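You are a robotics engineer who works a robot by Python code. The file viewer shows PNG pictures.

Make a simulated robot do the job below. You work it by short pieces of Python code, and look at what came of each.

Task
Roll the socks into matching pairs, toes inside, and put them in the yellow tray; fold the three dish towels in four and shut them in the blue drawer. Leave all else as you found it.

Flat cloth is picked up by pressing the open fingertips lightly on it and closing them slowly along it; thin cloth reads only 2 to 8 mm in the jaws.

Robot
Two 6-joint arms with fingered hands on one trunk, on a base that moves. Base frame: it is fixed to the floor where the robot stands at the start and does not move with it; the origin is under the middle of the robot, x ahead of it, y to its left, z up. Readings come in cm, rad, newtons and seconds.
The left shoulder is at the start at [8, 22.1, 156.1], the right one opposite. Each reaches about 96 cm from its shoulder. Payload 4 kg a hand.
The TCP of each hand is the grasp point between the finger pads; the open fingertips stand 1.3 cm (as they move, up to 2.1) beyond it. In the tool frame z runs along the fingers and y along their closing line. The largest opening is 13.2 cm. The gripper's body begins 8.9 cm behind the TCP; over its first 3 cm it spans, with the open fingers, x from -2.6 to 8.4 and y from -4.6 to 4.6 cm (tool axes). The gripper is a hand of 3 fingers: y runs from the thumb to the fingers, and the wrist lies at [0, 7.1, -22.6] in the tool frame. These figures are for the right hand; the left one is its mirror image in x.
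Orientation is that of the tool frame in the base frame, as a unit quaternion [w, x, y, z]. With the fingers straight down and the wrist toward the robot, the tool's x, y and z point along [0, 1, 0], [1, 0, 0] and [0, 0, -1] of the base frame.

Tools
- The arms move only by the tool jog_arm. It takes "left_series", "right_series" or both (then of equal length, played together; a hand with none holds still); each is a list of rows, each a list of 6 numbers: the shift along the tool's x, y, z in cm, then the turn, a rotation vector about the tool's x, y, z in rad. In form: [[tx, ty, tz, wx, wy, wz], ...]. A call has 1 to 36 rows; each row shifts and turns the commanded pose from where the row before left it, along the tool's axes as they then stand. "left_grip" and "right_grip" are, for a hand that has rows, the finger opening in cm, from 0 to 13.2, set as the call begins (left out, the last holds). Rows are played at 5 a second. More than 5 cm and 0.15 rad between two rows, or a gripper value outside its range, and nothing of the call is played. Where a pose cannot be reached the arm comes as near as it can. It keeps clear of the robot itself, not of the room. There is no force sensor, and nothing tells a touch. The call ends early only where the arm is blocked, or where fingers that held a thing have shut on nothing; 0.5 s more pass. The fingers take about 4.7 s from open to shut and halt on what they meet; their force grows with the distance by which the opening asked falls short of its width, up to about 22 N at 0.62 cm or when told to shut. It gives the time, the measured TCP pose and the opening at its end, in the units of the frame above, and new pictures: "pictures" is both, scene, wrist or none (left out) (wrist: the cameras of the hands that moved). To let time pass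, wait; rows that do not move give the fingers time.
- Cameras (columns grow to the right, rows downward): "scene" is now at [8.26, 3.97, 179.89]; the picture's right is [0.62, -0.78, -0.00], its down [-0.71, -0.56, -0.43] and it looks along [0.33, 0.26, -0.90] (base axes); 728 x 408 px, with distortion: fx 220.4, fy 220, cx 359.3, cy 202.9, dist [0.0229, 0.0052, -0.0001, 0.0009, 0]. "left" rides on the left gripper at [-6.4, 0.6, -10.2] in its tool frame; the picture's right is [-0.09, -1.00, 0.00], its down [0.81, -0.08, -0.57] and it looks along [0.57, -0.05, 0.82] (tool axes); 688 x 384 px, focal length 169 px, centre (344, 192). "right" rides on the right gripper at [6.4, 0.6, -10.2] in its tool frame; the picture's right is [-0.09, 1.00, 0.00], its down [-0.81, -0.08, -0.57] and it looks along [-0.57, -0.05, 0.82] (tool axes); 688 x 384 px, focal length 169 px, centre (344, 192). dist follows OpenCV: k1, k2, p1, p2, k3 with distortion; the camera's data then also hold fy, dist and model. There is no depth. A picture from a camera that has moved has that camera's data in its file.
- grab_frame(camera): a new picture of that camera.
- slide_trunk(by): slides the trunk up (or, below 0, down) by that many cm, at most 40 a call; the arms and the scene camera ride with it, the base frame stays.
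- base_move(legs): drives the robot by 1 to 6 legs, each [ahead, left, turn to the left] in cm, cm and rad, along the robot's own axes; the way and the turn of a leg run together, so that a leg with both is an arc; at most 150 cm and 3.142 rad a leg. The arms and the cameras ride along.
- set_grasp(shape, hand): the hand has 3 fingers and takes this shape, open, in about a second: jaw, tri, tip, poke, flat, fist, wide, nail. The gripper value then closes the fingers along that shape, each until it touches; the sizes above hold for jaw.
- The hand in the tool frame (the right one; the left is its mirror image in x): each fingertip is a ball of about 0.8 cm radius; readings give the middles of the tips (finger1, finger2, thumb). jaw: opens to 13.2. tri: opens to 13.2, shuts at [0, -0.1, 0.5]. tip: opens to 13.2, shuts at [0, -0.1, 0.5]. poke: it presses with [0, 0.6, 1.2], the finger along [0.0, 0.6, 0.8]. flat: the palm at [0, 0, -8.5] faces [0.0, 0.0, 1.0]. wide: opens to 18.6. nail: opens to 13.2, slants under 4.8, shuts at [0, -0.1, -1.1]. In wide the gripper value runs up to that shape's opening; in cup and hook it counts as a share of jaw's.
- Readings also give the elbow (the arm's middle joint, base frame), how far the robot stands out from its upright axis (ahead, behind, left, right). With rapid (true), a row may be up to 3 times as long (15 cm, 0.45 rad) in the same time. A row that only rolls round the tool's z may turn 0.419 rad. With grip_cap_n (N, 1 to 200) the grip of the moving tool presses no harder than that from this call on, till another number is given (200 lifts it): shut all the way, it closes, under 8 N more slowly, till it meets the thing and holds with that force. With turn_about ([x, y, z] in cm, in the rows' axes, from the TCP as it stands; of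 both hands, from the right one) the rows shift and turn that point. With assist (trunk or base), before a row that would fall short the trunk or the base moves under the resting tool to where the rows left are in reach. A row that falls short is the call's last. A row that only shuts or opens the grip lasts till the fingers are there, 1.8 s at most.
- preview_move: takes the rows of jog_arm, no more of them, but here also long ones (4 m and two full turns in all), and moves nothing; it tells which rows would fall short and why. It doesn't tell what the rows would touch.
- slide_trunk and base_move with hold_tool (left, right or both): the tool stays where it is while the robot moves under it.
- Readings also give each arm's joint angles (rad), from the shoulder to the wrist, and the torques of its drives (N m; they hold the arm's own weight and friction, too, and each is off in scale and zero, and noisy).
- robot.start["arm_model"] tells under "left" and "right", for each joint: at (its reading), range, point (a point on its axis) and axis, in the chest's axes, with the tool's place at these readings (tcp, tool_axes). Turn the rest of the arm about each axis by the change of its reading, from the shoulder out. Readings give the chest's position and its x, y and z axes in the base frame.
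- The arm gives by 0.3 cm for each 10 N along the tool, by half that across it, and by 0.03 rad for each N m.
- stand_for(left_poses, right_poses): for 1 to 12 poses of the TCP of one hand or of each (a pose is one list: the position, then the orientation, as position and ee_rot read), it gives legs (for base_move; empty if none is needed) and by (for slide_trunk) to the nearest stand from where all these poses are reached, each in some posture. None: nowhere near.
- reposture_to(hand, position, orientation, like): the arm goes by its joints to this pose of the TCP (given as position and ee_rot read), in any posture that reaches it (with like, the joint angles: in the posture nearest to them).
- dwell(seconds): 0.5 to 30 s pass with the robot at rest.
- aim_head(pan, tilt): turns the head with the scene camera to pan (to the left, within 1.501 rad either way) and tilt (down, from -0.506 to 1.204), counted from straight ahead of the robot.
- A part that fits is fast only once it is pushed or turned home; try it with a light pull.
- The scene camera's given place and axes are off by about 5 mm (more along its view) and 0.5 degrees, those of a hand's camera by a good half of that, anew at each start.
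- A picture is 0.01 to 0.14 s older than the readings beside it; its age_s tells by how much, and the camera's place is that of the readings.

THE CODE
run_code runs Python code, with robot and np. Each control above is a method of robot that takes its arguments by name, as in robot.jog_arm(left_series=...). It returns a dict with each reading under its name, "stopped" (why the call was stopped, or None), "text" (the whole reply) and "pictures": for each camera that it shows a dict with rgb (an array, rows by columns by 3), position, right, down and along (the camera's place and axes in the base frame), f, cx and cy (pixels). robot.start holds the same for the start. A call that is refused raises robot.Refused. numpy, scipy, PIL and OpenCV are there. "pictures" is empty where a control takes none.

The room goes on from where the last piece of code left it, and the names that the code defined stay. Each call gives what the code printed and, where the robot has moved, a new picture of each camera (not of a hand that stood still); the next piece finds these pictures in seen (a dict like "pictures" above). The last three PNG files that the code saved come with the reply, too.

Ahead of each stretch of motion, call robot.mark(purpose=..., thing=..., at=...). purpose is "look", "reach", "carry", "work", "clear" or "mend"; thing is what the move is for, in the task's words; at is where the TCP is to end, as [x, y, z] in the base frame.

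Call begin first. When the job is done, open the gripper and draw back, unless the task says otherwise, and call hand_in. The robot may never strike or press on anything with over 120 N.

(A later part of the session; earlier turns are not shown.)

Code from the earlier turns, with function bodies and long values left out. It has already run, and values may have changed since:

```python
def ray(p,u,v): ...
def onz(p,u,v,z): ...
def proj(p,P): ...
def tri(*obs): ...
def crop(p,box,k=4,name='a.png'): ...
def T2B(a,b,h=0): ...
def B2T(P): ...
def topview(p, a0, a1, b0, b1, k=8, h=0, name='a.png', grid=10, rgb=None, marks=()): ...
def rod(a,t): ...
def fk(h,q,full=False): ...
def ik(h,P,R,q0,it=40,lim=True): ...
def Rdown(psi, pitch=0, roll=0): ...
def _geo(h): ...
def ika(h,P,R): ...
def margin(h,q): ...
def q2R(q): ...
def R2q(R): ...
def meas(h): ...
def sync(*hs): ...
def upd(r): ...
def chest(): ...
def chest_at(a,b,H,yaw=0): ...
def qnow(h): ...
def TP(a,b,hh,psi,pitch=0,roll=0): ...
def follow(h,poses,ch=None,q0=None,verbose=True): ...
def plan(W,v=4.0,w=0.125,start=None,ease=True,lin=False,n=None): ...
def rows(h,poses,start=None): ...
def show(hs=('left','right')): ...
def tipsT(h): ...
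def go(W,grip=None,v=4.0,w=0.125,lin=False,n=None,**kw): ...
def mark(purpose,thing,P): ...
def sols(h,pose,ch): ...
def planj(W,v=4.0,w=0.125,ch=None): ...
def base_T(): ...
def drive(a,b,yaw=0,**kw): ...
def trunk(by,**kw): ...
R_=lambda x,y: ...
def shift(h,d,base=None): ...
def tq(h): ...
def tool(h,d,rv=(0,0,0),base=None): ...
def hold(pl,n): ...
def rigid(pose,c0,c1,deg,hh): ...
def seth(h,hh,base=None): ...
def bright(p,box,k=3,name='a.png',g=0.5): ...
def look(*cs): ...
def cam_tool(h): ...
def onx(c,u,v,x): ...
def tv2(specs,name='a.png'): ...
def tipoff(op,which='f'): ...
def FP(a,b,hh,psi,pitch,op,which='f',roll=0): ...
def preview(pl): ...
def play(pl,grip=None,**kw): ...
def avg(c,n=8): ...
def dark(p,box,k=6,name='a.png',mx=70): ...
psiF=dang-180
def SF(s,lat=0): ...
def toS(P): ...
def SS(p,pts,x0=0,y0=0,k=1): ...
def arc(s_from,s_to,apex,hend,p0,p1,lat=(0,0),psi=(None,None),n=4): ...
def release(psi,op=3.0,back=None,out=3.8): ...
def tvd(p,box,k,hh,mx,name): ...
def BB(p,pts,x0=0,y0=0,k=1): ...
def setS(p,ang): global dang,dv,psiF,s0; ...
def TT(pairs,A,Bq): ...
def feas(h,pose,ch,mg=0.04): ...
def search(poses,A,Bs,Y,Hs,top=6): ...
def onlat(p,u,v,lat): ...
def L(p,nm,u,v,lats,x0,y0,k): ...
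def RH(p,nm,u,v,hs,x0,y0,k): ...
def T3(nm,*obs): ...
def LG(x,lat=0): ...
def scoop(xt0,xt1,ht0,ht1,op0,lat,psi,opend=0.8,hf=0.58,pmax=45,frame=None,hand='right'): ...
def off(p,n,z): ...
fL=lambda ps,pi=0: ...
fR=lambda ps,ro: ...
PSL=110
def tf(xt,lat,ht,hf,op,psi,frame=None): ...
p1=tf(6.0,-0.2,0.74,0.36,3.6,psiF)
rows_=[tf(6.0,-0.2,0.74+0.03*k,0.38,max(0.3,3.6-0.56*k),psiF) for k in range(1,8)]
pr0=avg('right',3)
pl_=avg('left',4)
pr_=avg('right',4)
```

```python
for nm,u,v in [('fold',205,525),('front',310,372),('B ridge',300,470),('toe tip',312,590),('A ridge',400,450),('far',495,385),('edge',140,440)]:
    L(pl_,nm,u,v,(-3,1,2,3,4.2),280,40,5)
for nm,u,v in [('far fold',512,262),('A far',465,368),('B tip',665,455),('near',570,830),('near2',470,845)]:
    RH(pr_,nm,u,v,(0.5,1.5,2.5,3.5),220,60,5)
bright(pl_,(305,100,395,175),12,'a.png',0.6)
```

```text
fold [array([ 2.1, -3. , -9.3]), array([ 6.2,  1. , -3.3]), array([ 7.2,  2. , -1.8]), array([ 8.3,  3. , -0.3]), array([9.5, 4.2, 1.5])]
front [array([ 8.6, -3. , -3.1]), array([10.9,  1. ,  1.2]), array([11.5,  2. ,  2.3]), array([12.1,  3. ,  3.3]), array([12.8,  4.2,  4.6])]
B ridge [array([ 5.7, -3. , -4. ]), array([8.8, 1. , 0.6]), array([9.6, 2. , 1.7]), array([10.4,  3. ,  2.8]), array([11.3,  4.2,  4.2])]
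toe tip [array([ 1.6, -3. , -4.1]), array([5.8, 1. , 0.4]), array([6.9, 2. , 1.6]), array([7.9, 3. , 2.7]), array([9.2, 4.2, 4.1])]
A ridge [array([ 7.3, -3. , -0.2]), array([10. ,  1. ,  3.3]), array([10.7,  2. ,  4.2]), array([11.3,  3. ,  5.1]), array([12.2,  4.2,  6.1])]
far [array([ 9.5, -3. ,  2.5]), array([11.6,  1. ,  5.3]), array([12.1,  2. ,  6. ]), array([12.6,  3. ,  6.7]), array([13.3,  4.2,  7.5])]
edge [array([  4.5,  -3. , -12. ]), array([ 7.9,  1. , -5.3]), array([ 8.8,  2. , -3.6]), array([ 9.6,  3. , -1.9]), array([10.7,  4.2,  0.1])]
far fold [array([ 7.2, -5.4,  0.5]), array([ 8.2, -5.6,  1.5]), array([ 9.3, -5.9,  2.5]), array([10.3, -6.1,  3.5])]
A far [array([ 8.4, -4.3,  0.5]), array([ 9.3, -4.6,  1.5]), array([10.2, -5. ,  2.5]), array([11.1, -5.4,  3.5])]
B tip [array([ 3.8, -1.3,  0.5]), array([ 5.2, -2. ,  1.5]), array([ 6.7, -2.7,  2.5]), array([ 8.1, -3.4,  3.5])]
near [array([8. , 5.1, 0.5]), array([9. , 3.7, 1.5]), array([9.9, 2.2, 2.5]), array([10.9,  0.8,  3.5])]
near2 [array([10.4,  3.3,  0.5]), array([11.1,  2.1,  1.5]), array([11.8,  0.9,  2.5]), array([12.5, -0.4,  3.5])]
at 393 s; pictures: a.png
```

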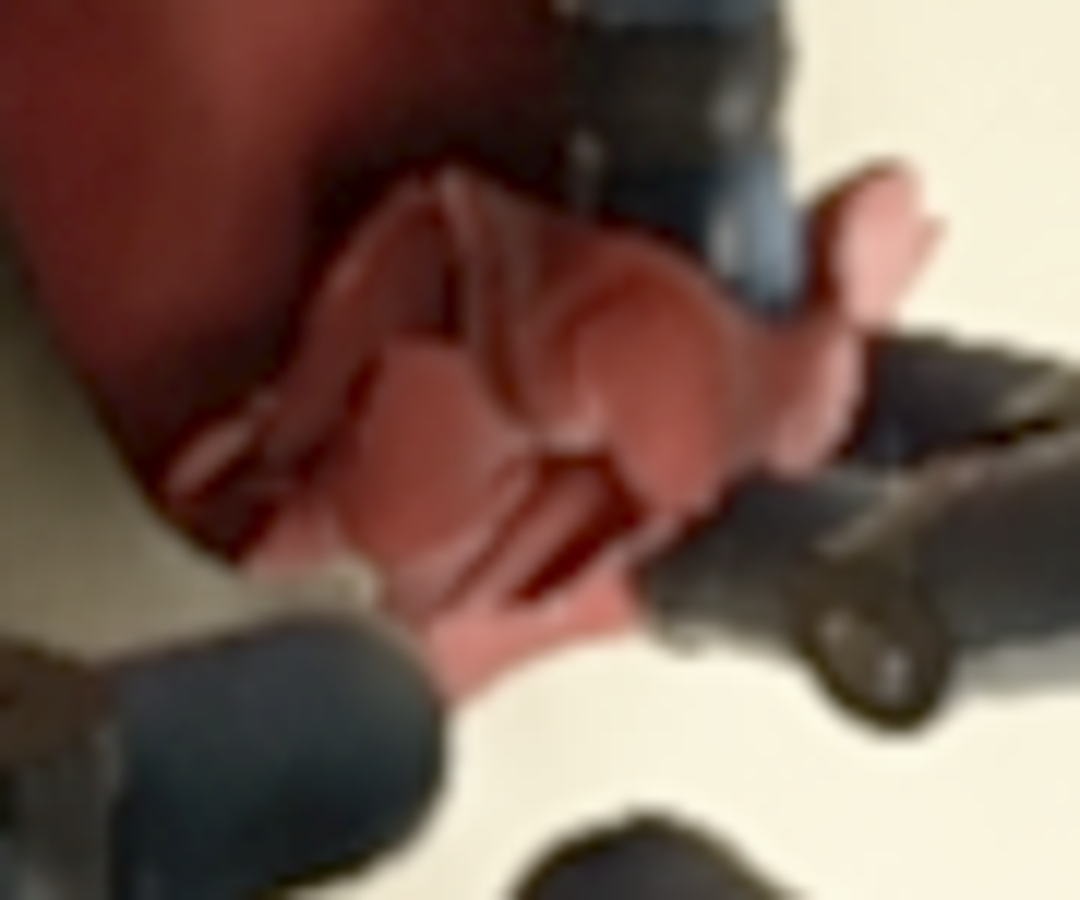

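```python
r=go({'right':[FP(*SF(9.8,-1.1),2.2,psiF,-54,0,'t'),FP(*SF(10.8,-1.2),1.85,psiF,-55,0,'t')],'left':[FP(*SF(9.6,5.6),5.0,PSL,46,0.3),FP(*SF(10,4.6),4.6,PSL,46,0.3)]},v=0.8)
pl_=avg('left',4);pr_=avg('right',4)
bright(pl_,(290,90,410,210),8,'b.png',0.6);bright(pr_,(220,60,440,250),5,'c.png',0.6)
print([np.r_[toS(T2B(*t)),t[2]].round(1) for t in tipsT('right')],[np.r_[toS(T2B(*t)),t[2]].round(1) for t in tipsT('left')])
```

```text
right T [ 12.86 119.98   2.78] err [ 0.09 -0.02 -0.04] rot 0.003 open 0.0 tips h [2.86 2.84 1.68]
left T [  8.94 124.04   5.56] err [ 0.01 -0.01 -0.07] rot 0.003 open 0.26 tips h [4.6  4.49 6.05]
[array([10. , -2.5,  2.9]), array([ 9.8, -0.1,  2.8]), array([10.9, -1.2,  1.7])] [array([11.2,  4.2,  4.6]), array([8.9, 4.9, 4.5]), array([9.7, 3.4, 6. ])]
at 394 s; pictures: scene, right, left, b.png, c.png
```

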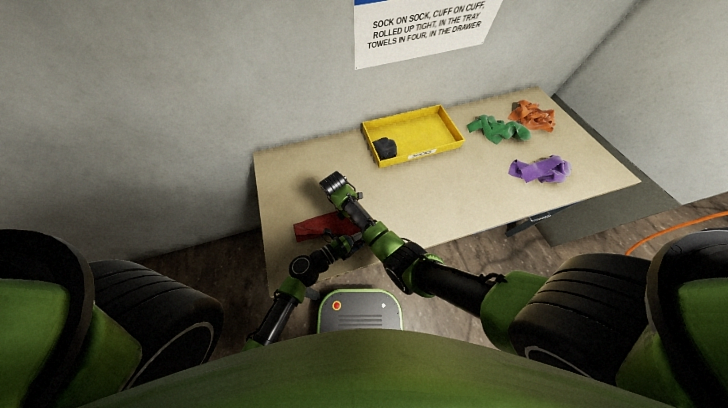

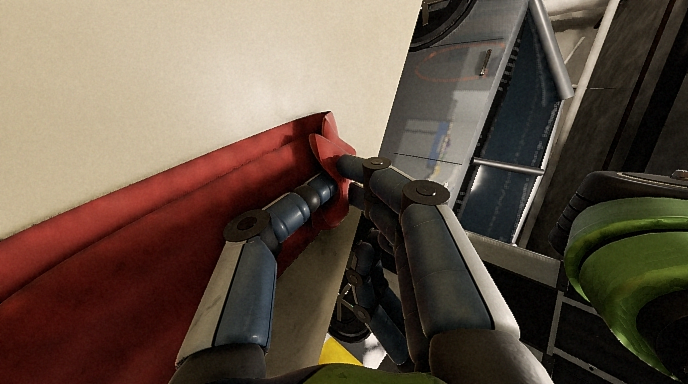

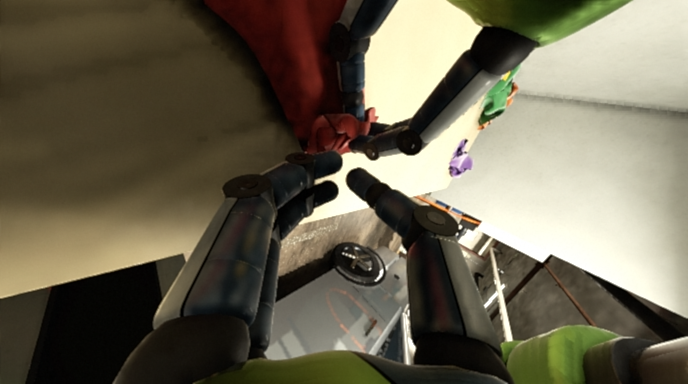

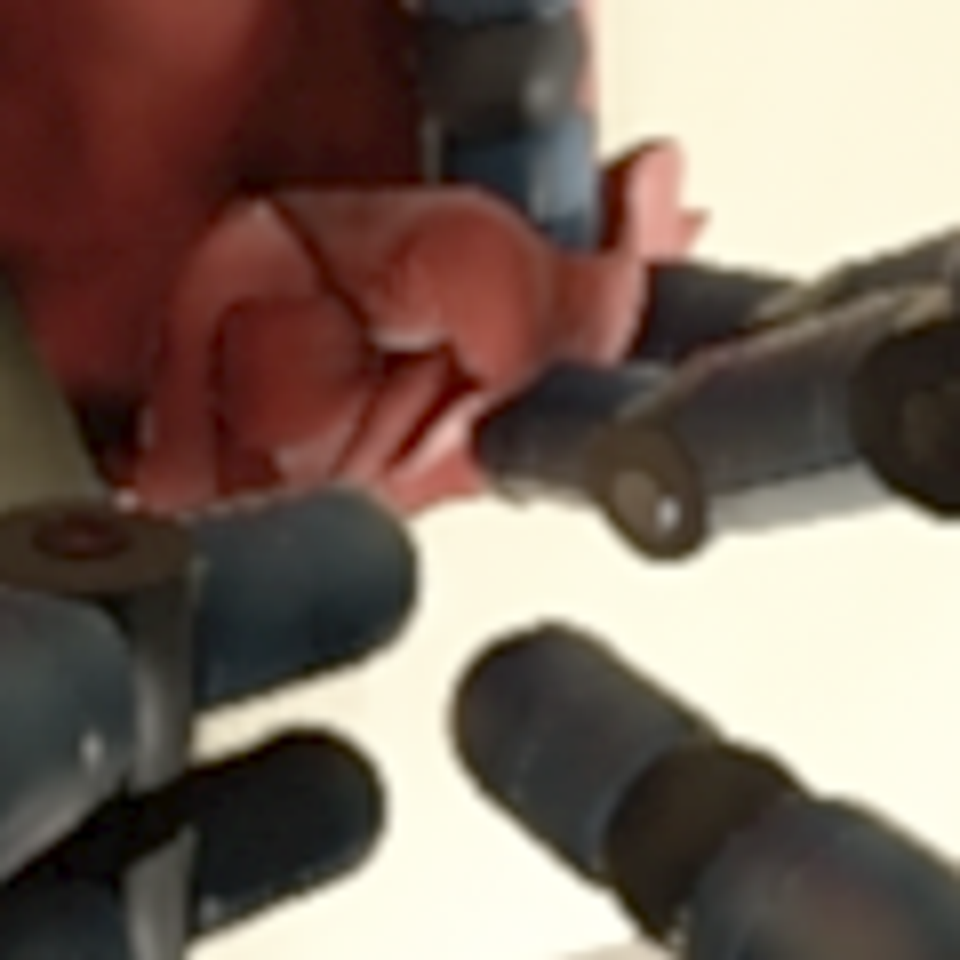

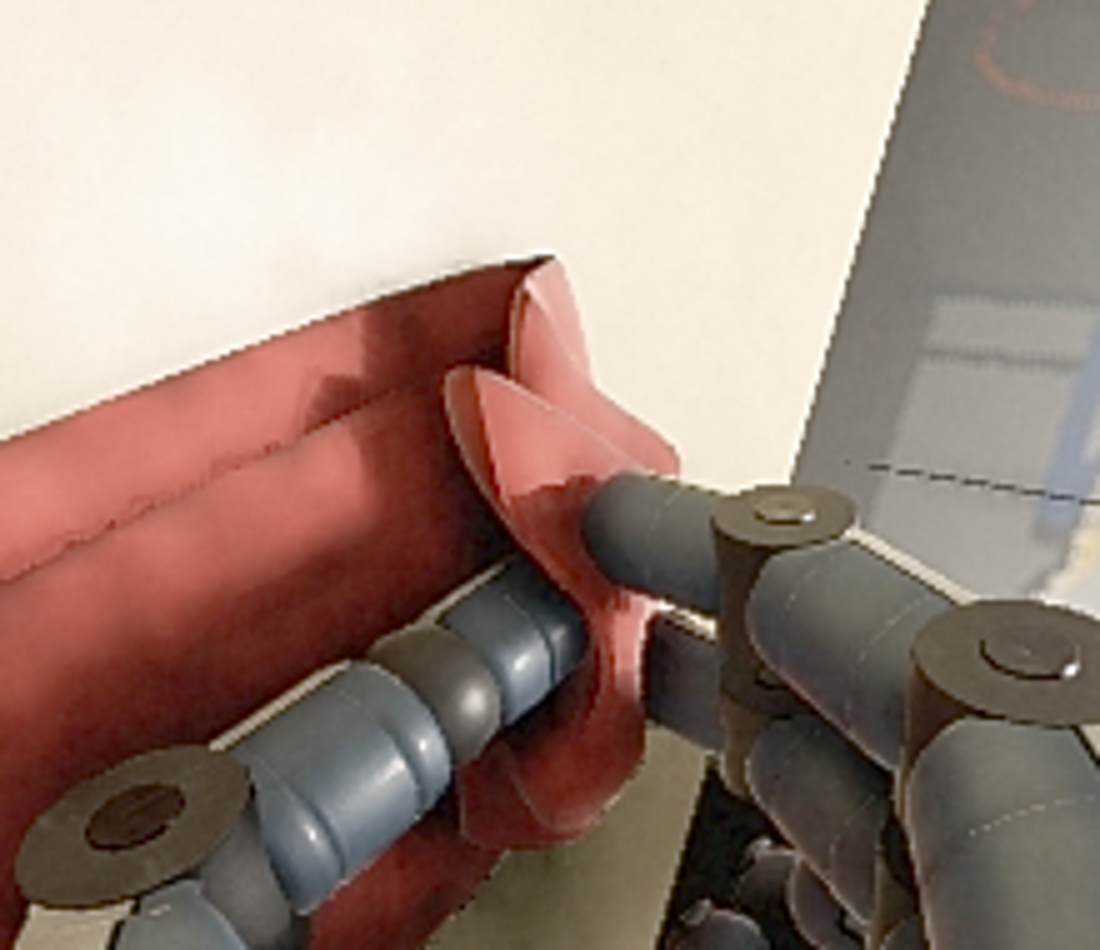

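```python
for nm,u,v in [('fold',122,497),('top edge',155,380),('front',260,205),('B ridge',290,330),('toe',400,505),('A ridge',470,260),('bottom edge',40,330)]:
    L(pl_,nm,u,v,(1,2,3,3.6),290,90,8)
T3('front near',(pl_,290+260/8,90+205/8),(pr_,220+465/5,60+838/5))
for nm,u,v in [('far fold',550,258),('A far',470,368),('B tip',678,460)]:
    RH(pr_,nm,u,v,(0.5,1.5,2.5,3.5),220,60,5)
```

```text
fold [array([ 6.7,  1. , -4.9]), array([ 8.,  2., -3.]), array([ 9.3,  3. , -1.1]), array([10. ,  3.6,  0.1])]
top edge [array([ 9.3,  1. , -3. ]), array([10.3,  2. , -1.3]), array([11.3,  3. ,  0.4]), array([11.9,  3.6,  1.4])]
front [array([12.3,  1. ,  0.1]), array([13. ,  2. ,  1.5]), array([13.6,  3. ,  2.8]), array([14. ,  3.6,  3.6])]
B ridge [array([10.9,  1. ,  0.2]), array([11.7,  2. ,  1.6]), array([12.5,  3. ,  2.9]), array([13. ,  3.6,  3.7])]
toe [array([9.1, 1. , 1.7]), array([10.2,  2. ,  2.9]), array([11.2,  3. ,  4.1]), array([11.8,  3.6,  4.8])]
A ridge [array([12.5,  1. ,  3.2]), array([13.1,  2. ,  4.2]), array([13.7,  3. ,  5.2]), array([14.1,  3.6,  5.9])]
bottom edge [array([ 9.2,  1. , -5.8]), array([10.2,  2. , -3.8]), array([11.2,  3. , -1.8]), array([11.8,  3.6, -0.6])]
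front near S [13.   1.9] T [ 12.9 123.9   1.2] [0.16 0.16]
far fold [array([ 8.6, -5.5,  0.5]), array([ 9.8, -5.8,  1.5]), array([11. , -6. ,  2.5]), array([12.2, -6.3,  3.5])]
A far [array([10.6, -4.5,  0.5]), array([11.5, -4.9,  1.5]), array([12.5, -5.3,  2.5]), array([13.4, -5.6,  3.5])]
B tip [array([ 5.6, -1.3,  0.5]), array([ 7.1, -2.1,  1.5]), array([ 8.6, -2.8,  2.5]), array([10.2, -3.5,  3.5])]
at 394 s; pictures: none, as the robot has not moved
```

```python
ps_=avg('scene',4);tv2([(ps_,(-4,36,108,158),18,0,0.7)],'c.png');tv2([(pr_,(2,32,110,145),24,0.2,0.6)],'a.png');bright(pl_,(150,0,450,220),3,'b.png',0.6)
```

```text
at 394 s; pictures: c.png, a.png, b.png
```

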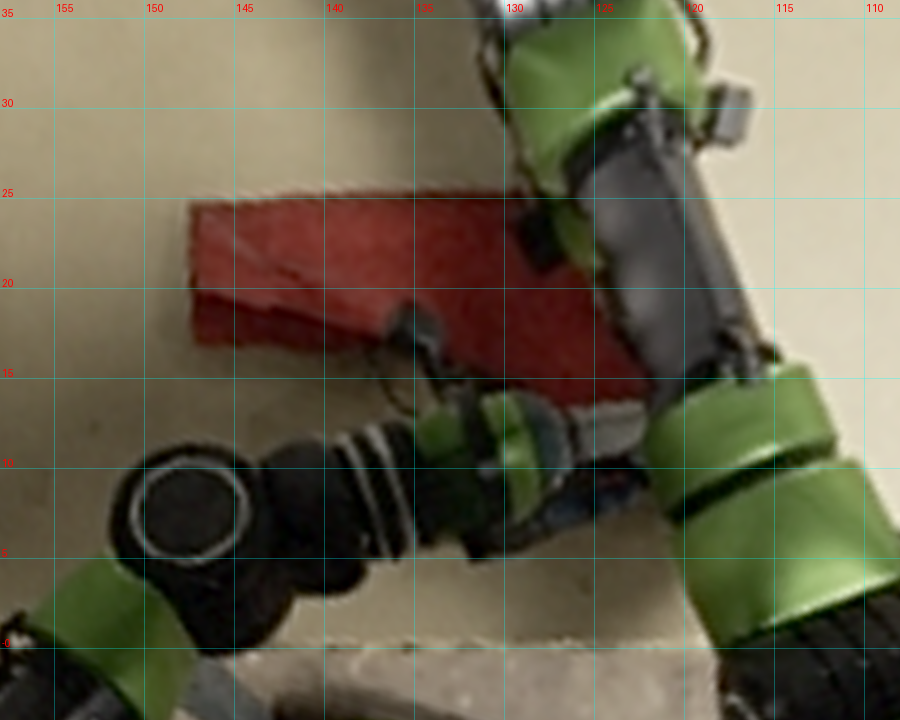

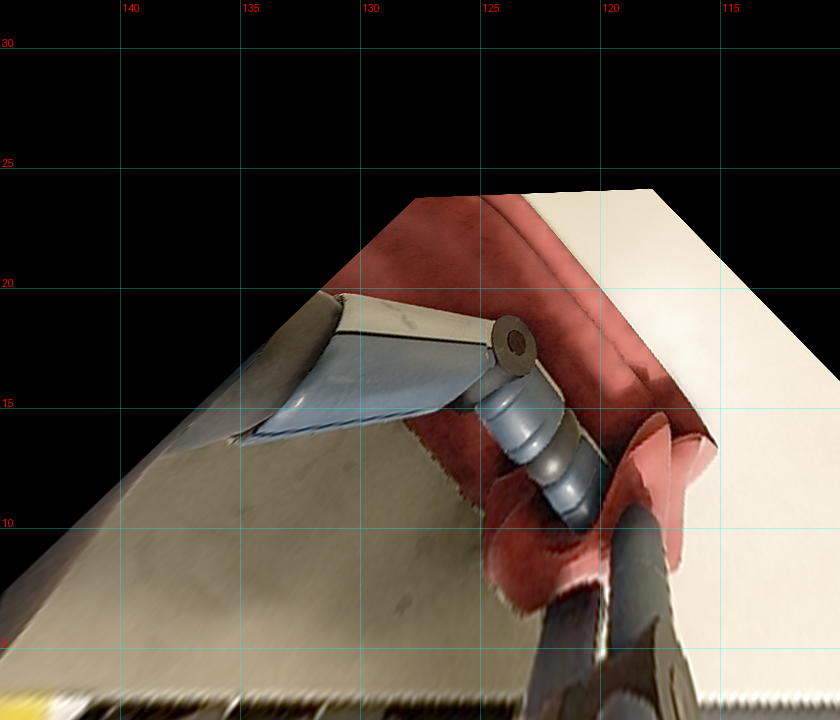

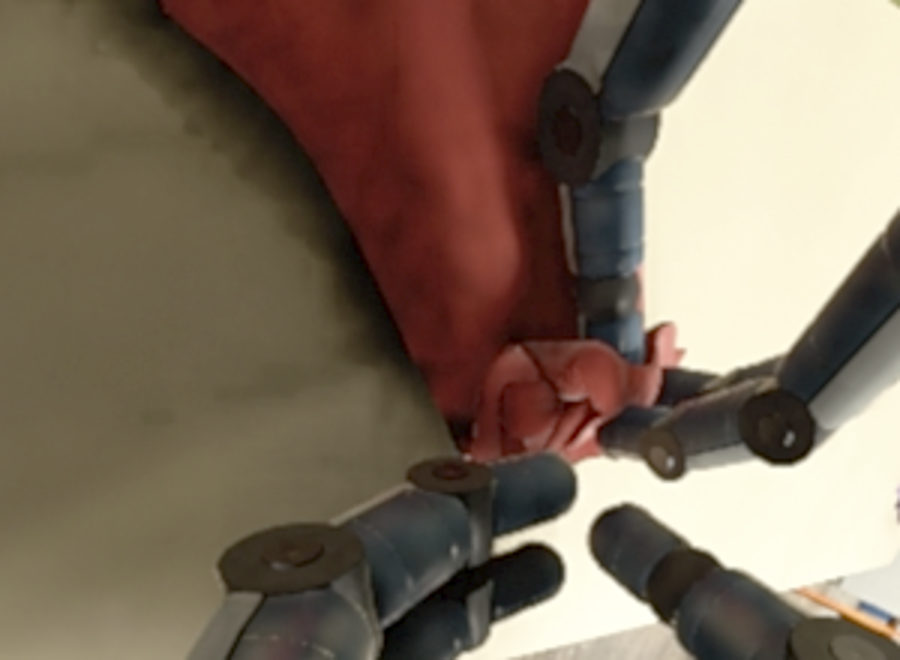

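```python
mark('work','red socks',FP(*SF(10,3.1),1.2,PSL,46,0.3))
go({'left':[FP(*SF(10.0,3.4),2.8,PSL,46,0.3),FP(*SF(10.05,3.05),1.15,PSL,46,0.3)]},v=0.8)
pl0=avg('left',3);bright(pl0,(290,90,410,210),6,'a.png',0.6)
pl=plan({'right':[FP(*SF(11.3,-1.4),1.9,psiF,-50,3.0,'t')]},n=6,ease=False)
play(pl,grip={'right':3.2},quiet=True)
pl_=avg('left',4);pr_=avg('right',4)
bright(pl_,(290,70,430,210),7,'b.png',0.6);bright(pr_,(220,60,440,250),5,'c.png',0.6)
```

```text
left T [  9.95 122.82   2.16] err [ 0.07 -0.01 -0.02] rot 0.003 open 0.26 tips h [1.2  1.09 2.65]
at 398 s; pictures: scene, right, left, a.png, b.png, c.png
```

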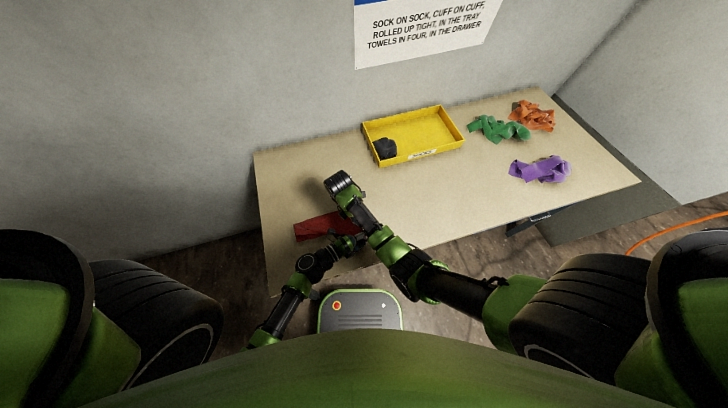

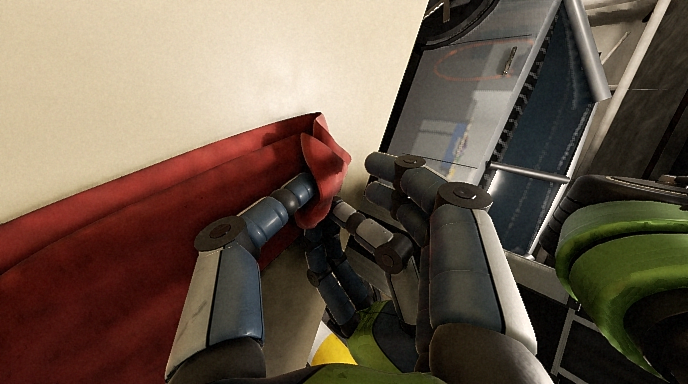

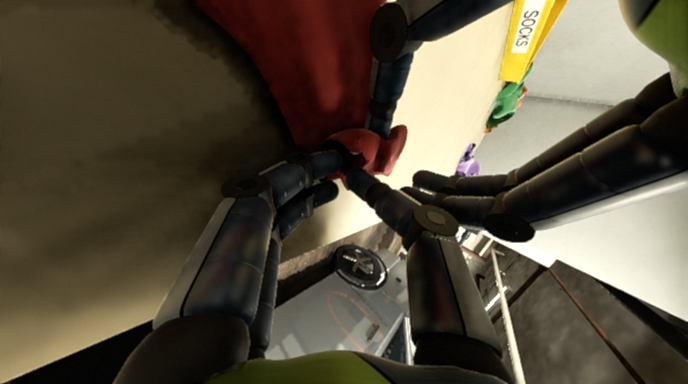

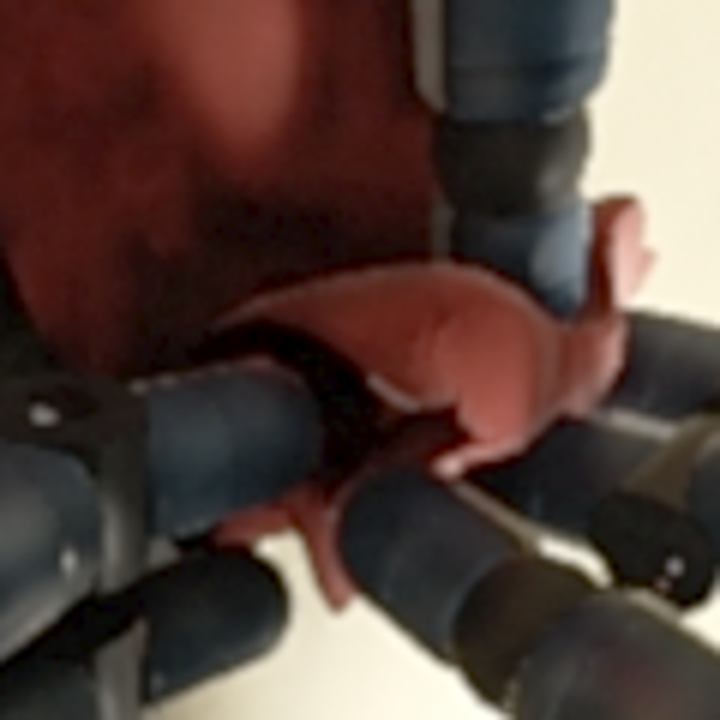

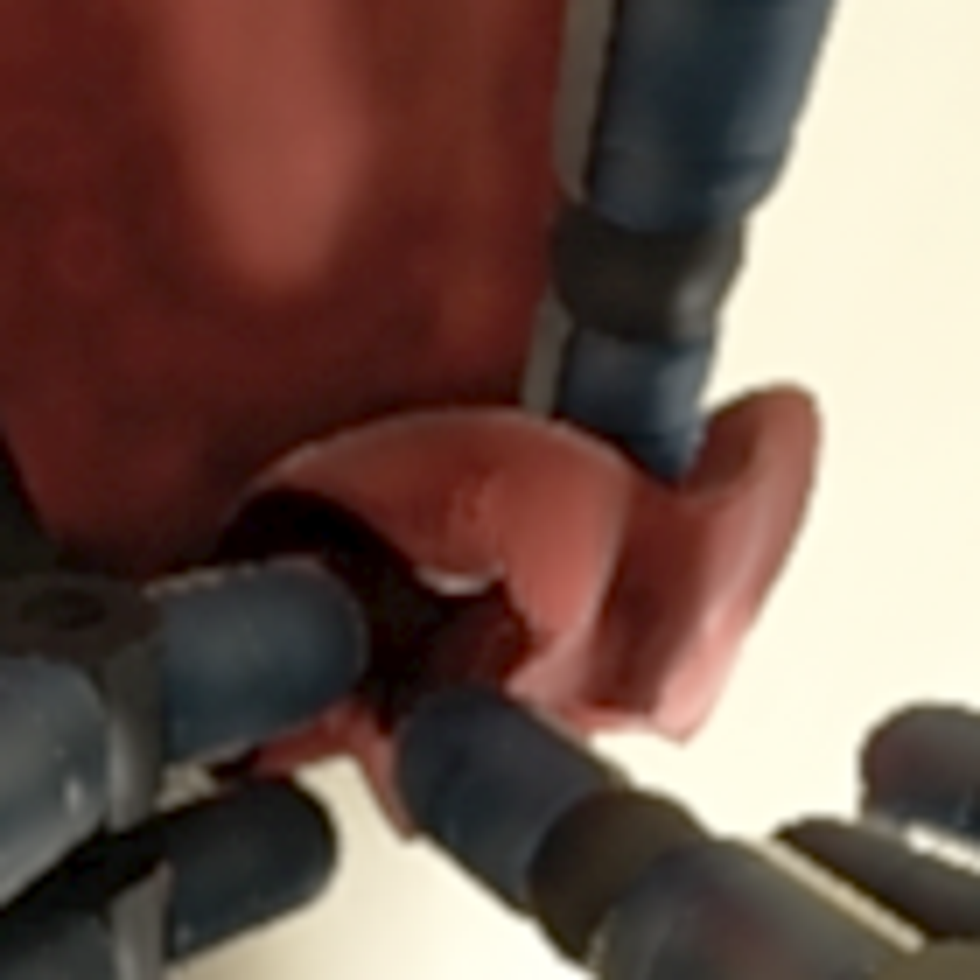

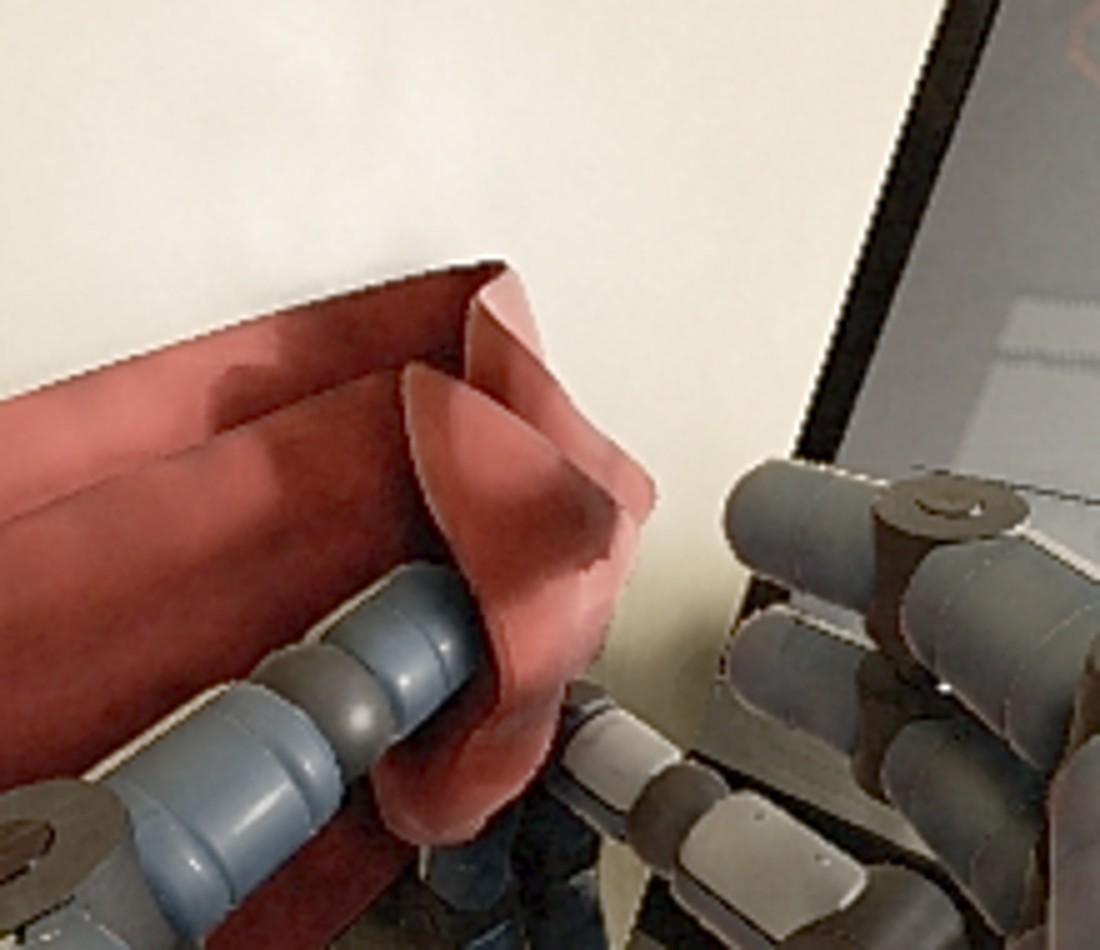

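```python
W=[FP(*SF(15.5,-1.8),2.0,psiF,-48,3.2,'t'),FP(*SF(17.3,-2.6),5.5,psiF,-33,3.2,'t'),TP(*SF(10,-2.6),8.5,psiF,12)]
mark('reach','red socks',W[-1])
r=go({'right':W},v=[1.0,1.5,2.2])
pl_=avg('left',4);pr_=avg('right',4)
bright(pl_,(290,70,430,210),7,'b.png',0.6);bright(pr_,(240,60,440,250),5,'c.png',0.6)
```

```text
right T [ 13.11 118.52   8.42] err [ 0.05  0.04 -0.08] rot 0.005 open 3.35 tips h [7.44 7.46 8.57]
at 401 s; pictures: scene, right, b.png, c.png
```

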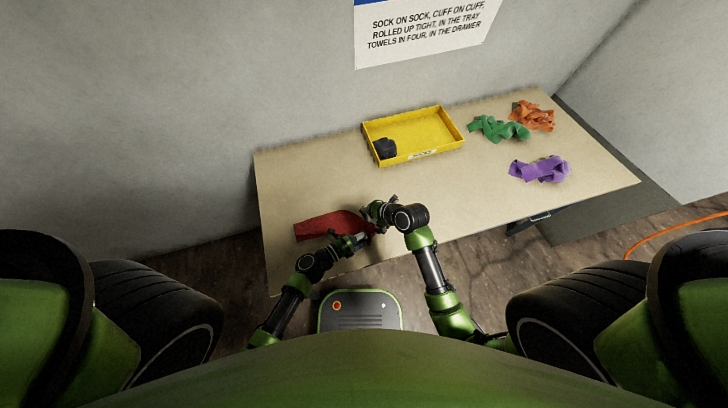

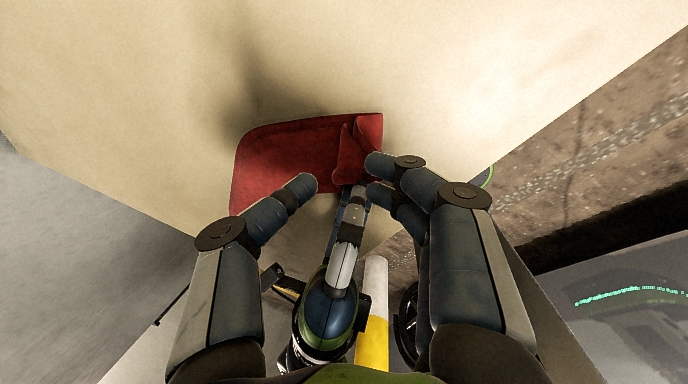

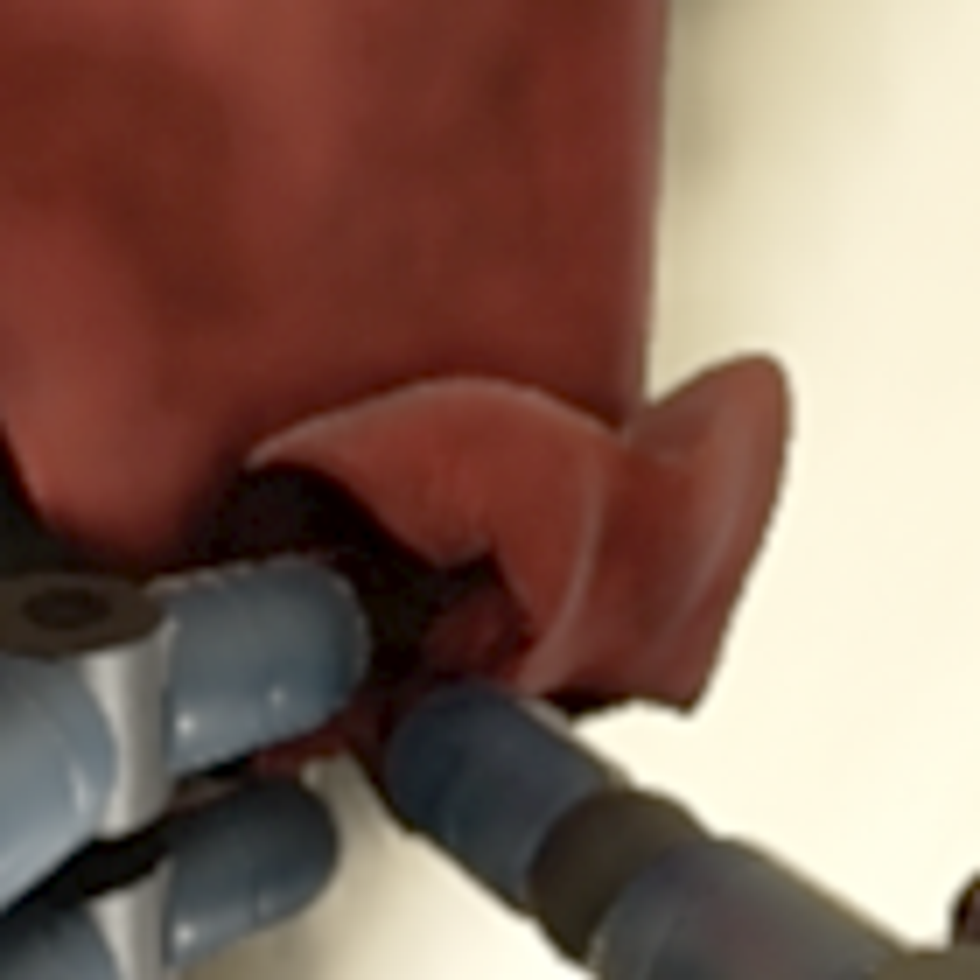

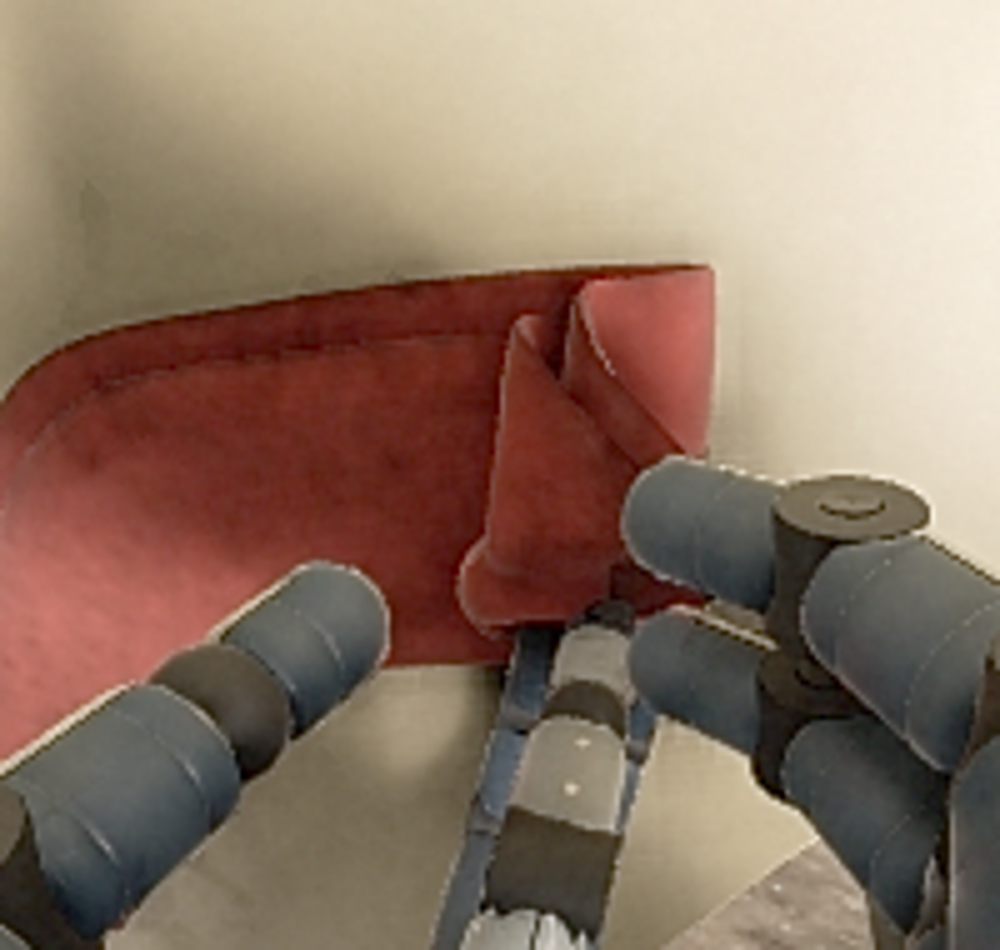

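```python
T3('A far ridge',(pl_,290+765/7,70+358/7),(pr_,240+522/5,60+318/5))
for nm,u,v in [('A out tip',692,712),('notch',630,703),('A in tip',525,685),('B in tip',410,830),('ridge mid',630,435),('ridge near',470,380),('near corner',250,462)]:
    L(pl_,nm,u,v,(-3,-2,-1,0,1,2),290,70,7)
for nm,u,v in [('fold far',712,268),('B ridge',582,292),('B tip',700,455),('A edge',640,470),('ridge mid',492,500),('near',462,600),('A in tip',612,565)]:
    RH(pr_,nm,u,v,(0.5,1.5,2.5,3.5),240,60,5)
```

```text
A far ridge S [11.3 -5. ] T [ 15.5 117.2   1.6] [0.01 0.01]
A out tip [array([ 7.3, -3. ,  2.3]), array([ 8.2, -2. ,  2.9]), array([ 9.2, -1. ,  3.5]), array([10.2, -0. ,  4. ]), array([11.1,  1. ,  4.6]), array([12.1,  2. ,  5.2])]
notch [array([ 6.9, -3. ,  1.3]), array([ 7.9, -2. ,  2. ]), array([ 8.9, -1. ,  2.6]), array([ 9.9, -0. ,  3.3]), array([10.9,  1. ,  3.9]), array([11.9,  2. ,  4.6])]
A in tip [array([ 6.3, -3. , -0.7]), array([ 7.4, -2. ,  0.2]), array([ 8.4, -1. ,  1. ]), array([ 9.5, -0. ,  1.8]), array([10.5,  1. ,  2.7]), array([11.5,  2. ,  3.5])]
B in tip [array([ 1.1, -3. , -3.7]), array([ 2.6, -2. , -2.6]), array([ 4.1, -1. , -1.5]), array([ 5.6, -0. , -0.4]), array([7.1, 1. , 0.7]), array([8.6, 2. , 1.8])]
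ridge mid [array([11. , -3. ,  1.1]), array([11.6, -2. ,  1.7]), array([12.2, -1. ,  2.4]), array([12.9, -0. ,  3.1]), array([13.5,  1. ,  3.8]), array([14.1,  2. ,  4.5])]
ridge near [array([11. , -3. , -1.5]), array([11.7, -2. , -0.6]), array([12.3, -1. ,  0.3]), array([12.9, -0. ,  1.2]), array([13.5,  1. ,  2.1]), array([14.2,  2. ,  3. ])]
near corner [array([ 8.3, -3. , -6.7]), array([ 9.2, -2. , -5.3]), array([10., -1., -4.]), array([10.9, -0. , -2.6]), array([11.8,  1. , -1.2]), array([12.7,  2. ,  0.1])]
fold far [array([ 7.7, -5.5,  0.5]), array([ 7.7, -5.7,  1.5]), array([ 7.7, -5.9,  2.5]), array([ 7.7, -6.1,  3.5])]
B ridge [array([10.3, -5.2,  0.5]), array([10.1, -5.4,  1.5]), array([ 9.9, -5.6,  2.5]), array([ 9.8, -5.9,  3.5])]
B tip [array([ 7.9, -1.8,  0.5]), array([ 7.8, -2.2,  1.5]), array([ 7.8, -2.6,  2.5]), array([ 7.8, -3. ,  3.5])]
A edge [array([ 9.2, -1.5,  0.5]), array([ 9.1, -1.9,  1.5]), array([ 9. , -2.3,  2.5]), array([ 8.9, -2.7,  3.5])]
ridge mid [array([12.6, -0.7,  0.5]), array([12.3, -1.2,  1.5]), array([12.1, -1.7,  2.5]), array([11.8, -2.1,  3.5])]
near [array([13.8,  2.1,  0.5]), array([13.4,  1.4,  1.5]), array([13.1,  0.8,  2.5]), array([12.7,  0.2,  3.5])]
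A in tip [array([9.9, 1. , 0.5]), array([9.7, 0.4, 1.5]), array([ 9.6, -0.2,  2.5]), array([ 9.4, -0.7,  3.5])]
at 401 s; pictures: none, as the robot has not moved
```

```python
def ft(xf,hf,xt,ht,lat,psi,frame=None):
    fr=frame or SF;sep=np.hypot(xt-xf,ht-hf);op=sep-1.66
    return FP(*fr(xf,lat),hf,psi,np.degrees(np.arctan2(ht-hf,xt-xf))-np.degrees(0.09/sep),op),op
p,op=ft(6.1,0.5,11.2,2.7,-1.3,psiF);print(op)
mark('mend','red socks',p)
r=go({'right':[shift('x',[-0.3,-0.4,3.2],p),p]},grip={'right':op},v=[2,1.0])
print([np.r_[toS(T2B(*t)),t[2]].round(1) for t in tipsT('right')])
pl_=avg('left',4);pr_=avg('right',4)
bright(pl_,(290,70,430,210),7,'b.png',0.6);bright(pr_,(240,60,440,250),5,'c.png',0.6)
```

```text
3.894277630799526
right T [ 11.07 118.62   2.04] err [0.05 0.02 0.02] rot 0.002 open 3.93 tips h [0.55 0.51 2.75]
[array([ 6.1, -2.5,  0.6]), array([ 6.1, -0.1,  0.5]), array([11.2, -1.3,  2.8])]
at 403 s; pictures: scene, right, b.png, c.png
```

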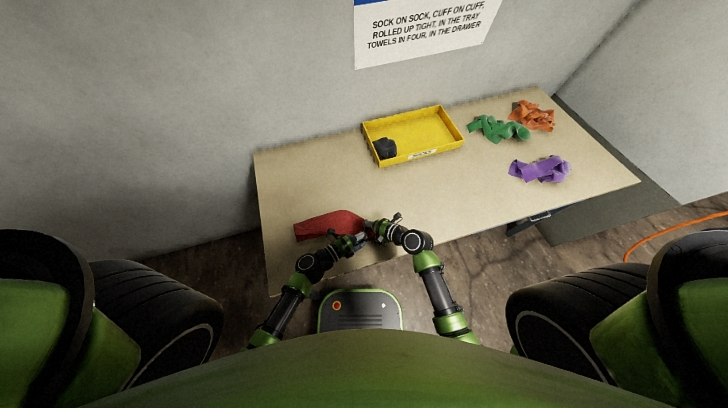

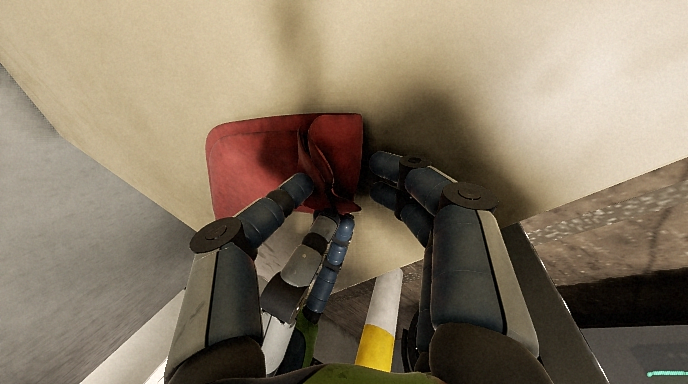

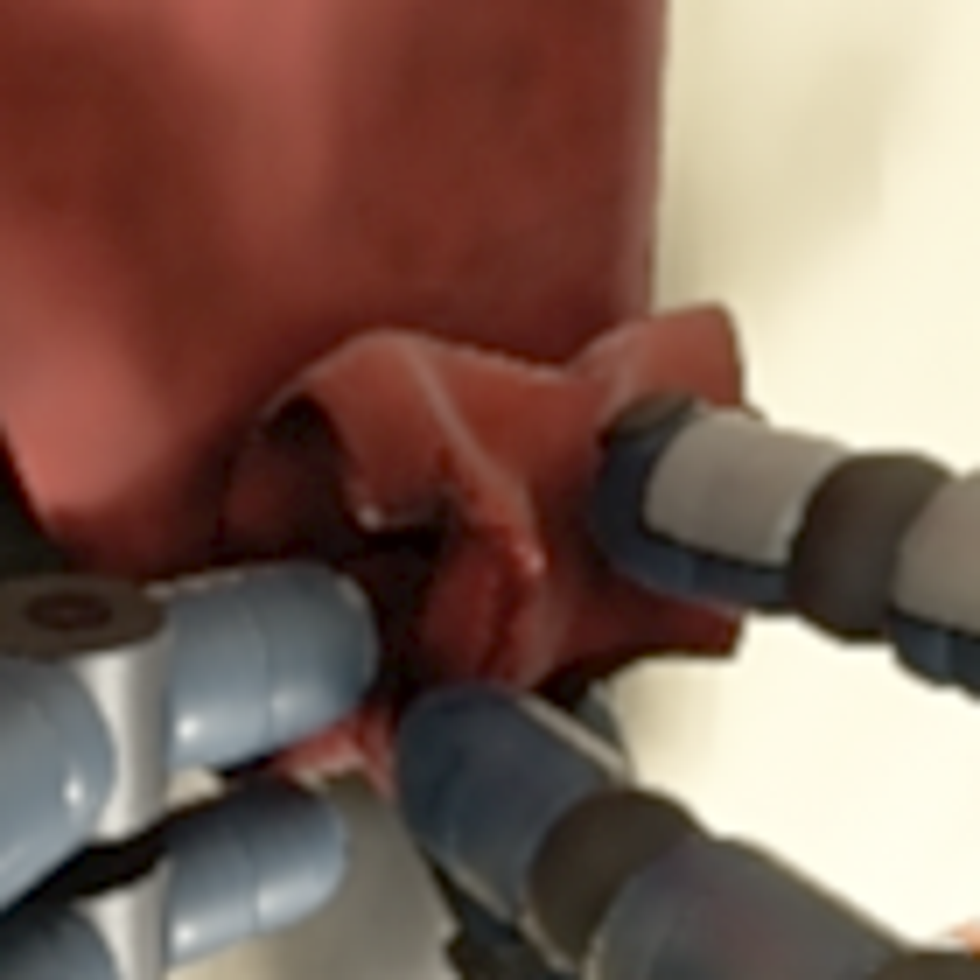

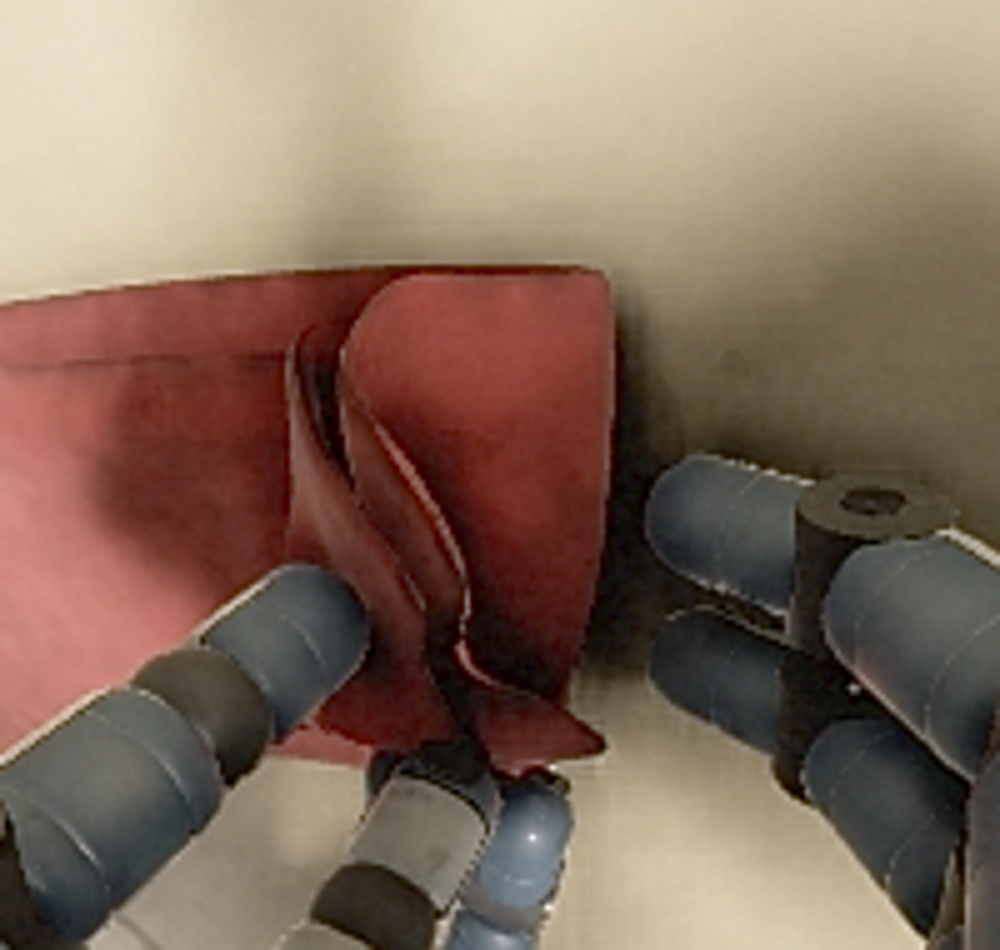

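```python
T3('A tip',(pl_,290+738/7,70+652/7),(pr_,240+425/5,60+608/5))
for nm,u,v in [('B tip',466,590),('B notch',462,650),('B in tip',605,745),('R',600,560),('B base',345,385)]:
    RH(pr_,nm,u,v,(0.8,1.5,2.5,3.5,4.2),240,60,5)
```

```text
A tip S [ 9.2 -2.1] T [ 12.2 118.4   3.3] [0.02 0.02]
B tip [array([10. , -0.8,  0.8]), array([ 9.6, -1.3,  1.5]), array([ 9.1, -2. ,  2.5]), array([ 8.5, -2.6,  3.5]), array([ 8.1, -3.1,  4.2])]
B notch [array([10.3,  0.4,  0.8]), array([ 9.9, -0.2,  1.5]), array([ 9.3, -0.9,  2.5]), array([ 8.7, -1.7,  3.5]), array([ 8.3, -2.3,  4.2])]
B in tip [array([7.8, 1.9, 0.8]), array([7.5, 1.3, 1.5]), array([7.2, 0.4, 2.5]), array([ 6.8, -0.6,  3.5]), array([ 6.6, -1.2,  4.2])]
R [array([ 7.7, -1.7,  0.8]), array([ 7.5, -2.1,  1.5]), array([ 7.1, -2.7,  2.5]), array([ 6.8, -3.2,  3.5]), array([ 6.5, -3.6,  4.2])]
B base [array([11.5, -4.1,  0.8]), array([11. , -4.4,  1.5]), array([10.3, -4.7,  2.5]), array([ 9.6, -5.1,  3.5]), array([ 9.1, -5.3,  4.2])]
at 403 s; pictures: none, as the robot has not moved
```

```python
p,op=ft(5.72,1.95,11.2,2.8,-1.5,psiF)
go({'right':[p]},n=3,quiet=True)
rows_=[]
for k in range(1,8):
    sep=max(0.2,3.9-0.56*k)+1.66;dh=0.85;rows_.append(ft(11.2-np.sqrt(sep**2-dh**2),1.92,11.2,2.77,-1.6,psiF)[0])
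r=play(hold({'right':rows_},2),grip={'right':0},grip_cap_n=14)
pl_=avg('left',4);pr_=avg('right',4)
bright(pl_,(290,70,430,210),7,'b.png',0.6);bright(pr_,(240,60,440,250),5,'c.png',0.6)
```

```text
right T [ 12.72 119.36   2.72] err [ 0.13 -0.02 -0.04] rot 0.004 open 0.0 tips h [2.02 2.04 2.72]
at 410 s; pictures: scene, right, b.png, c.png
```

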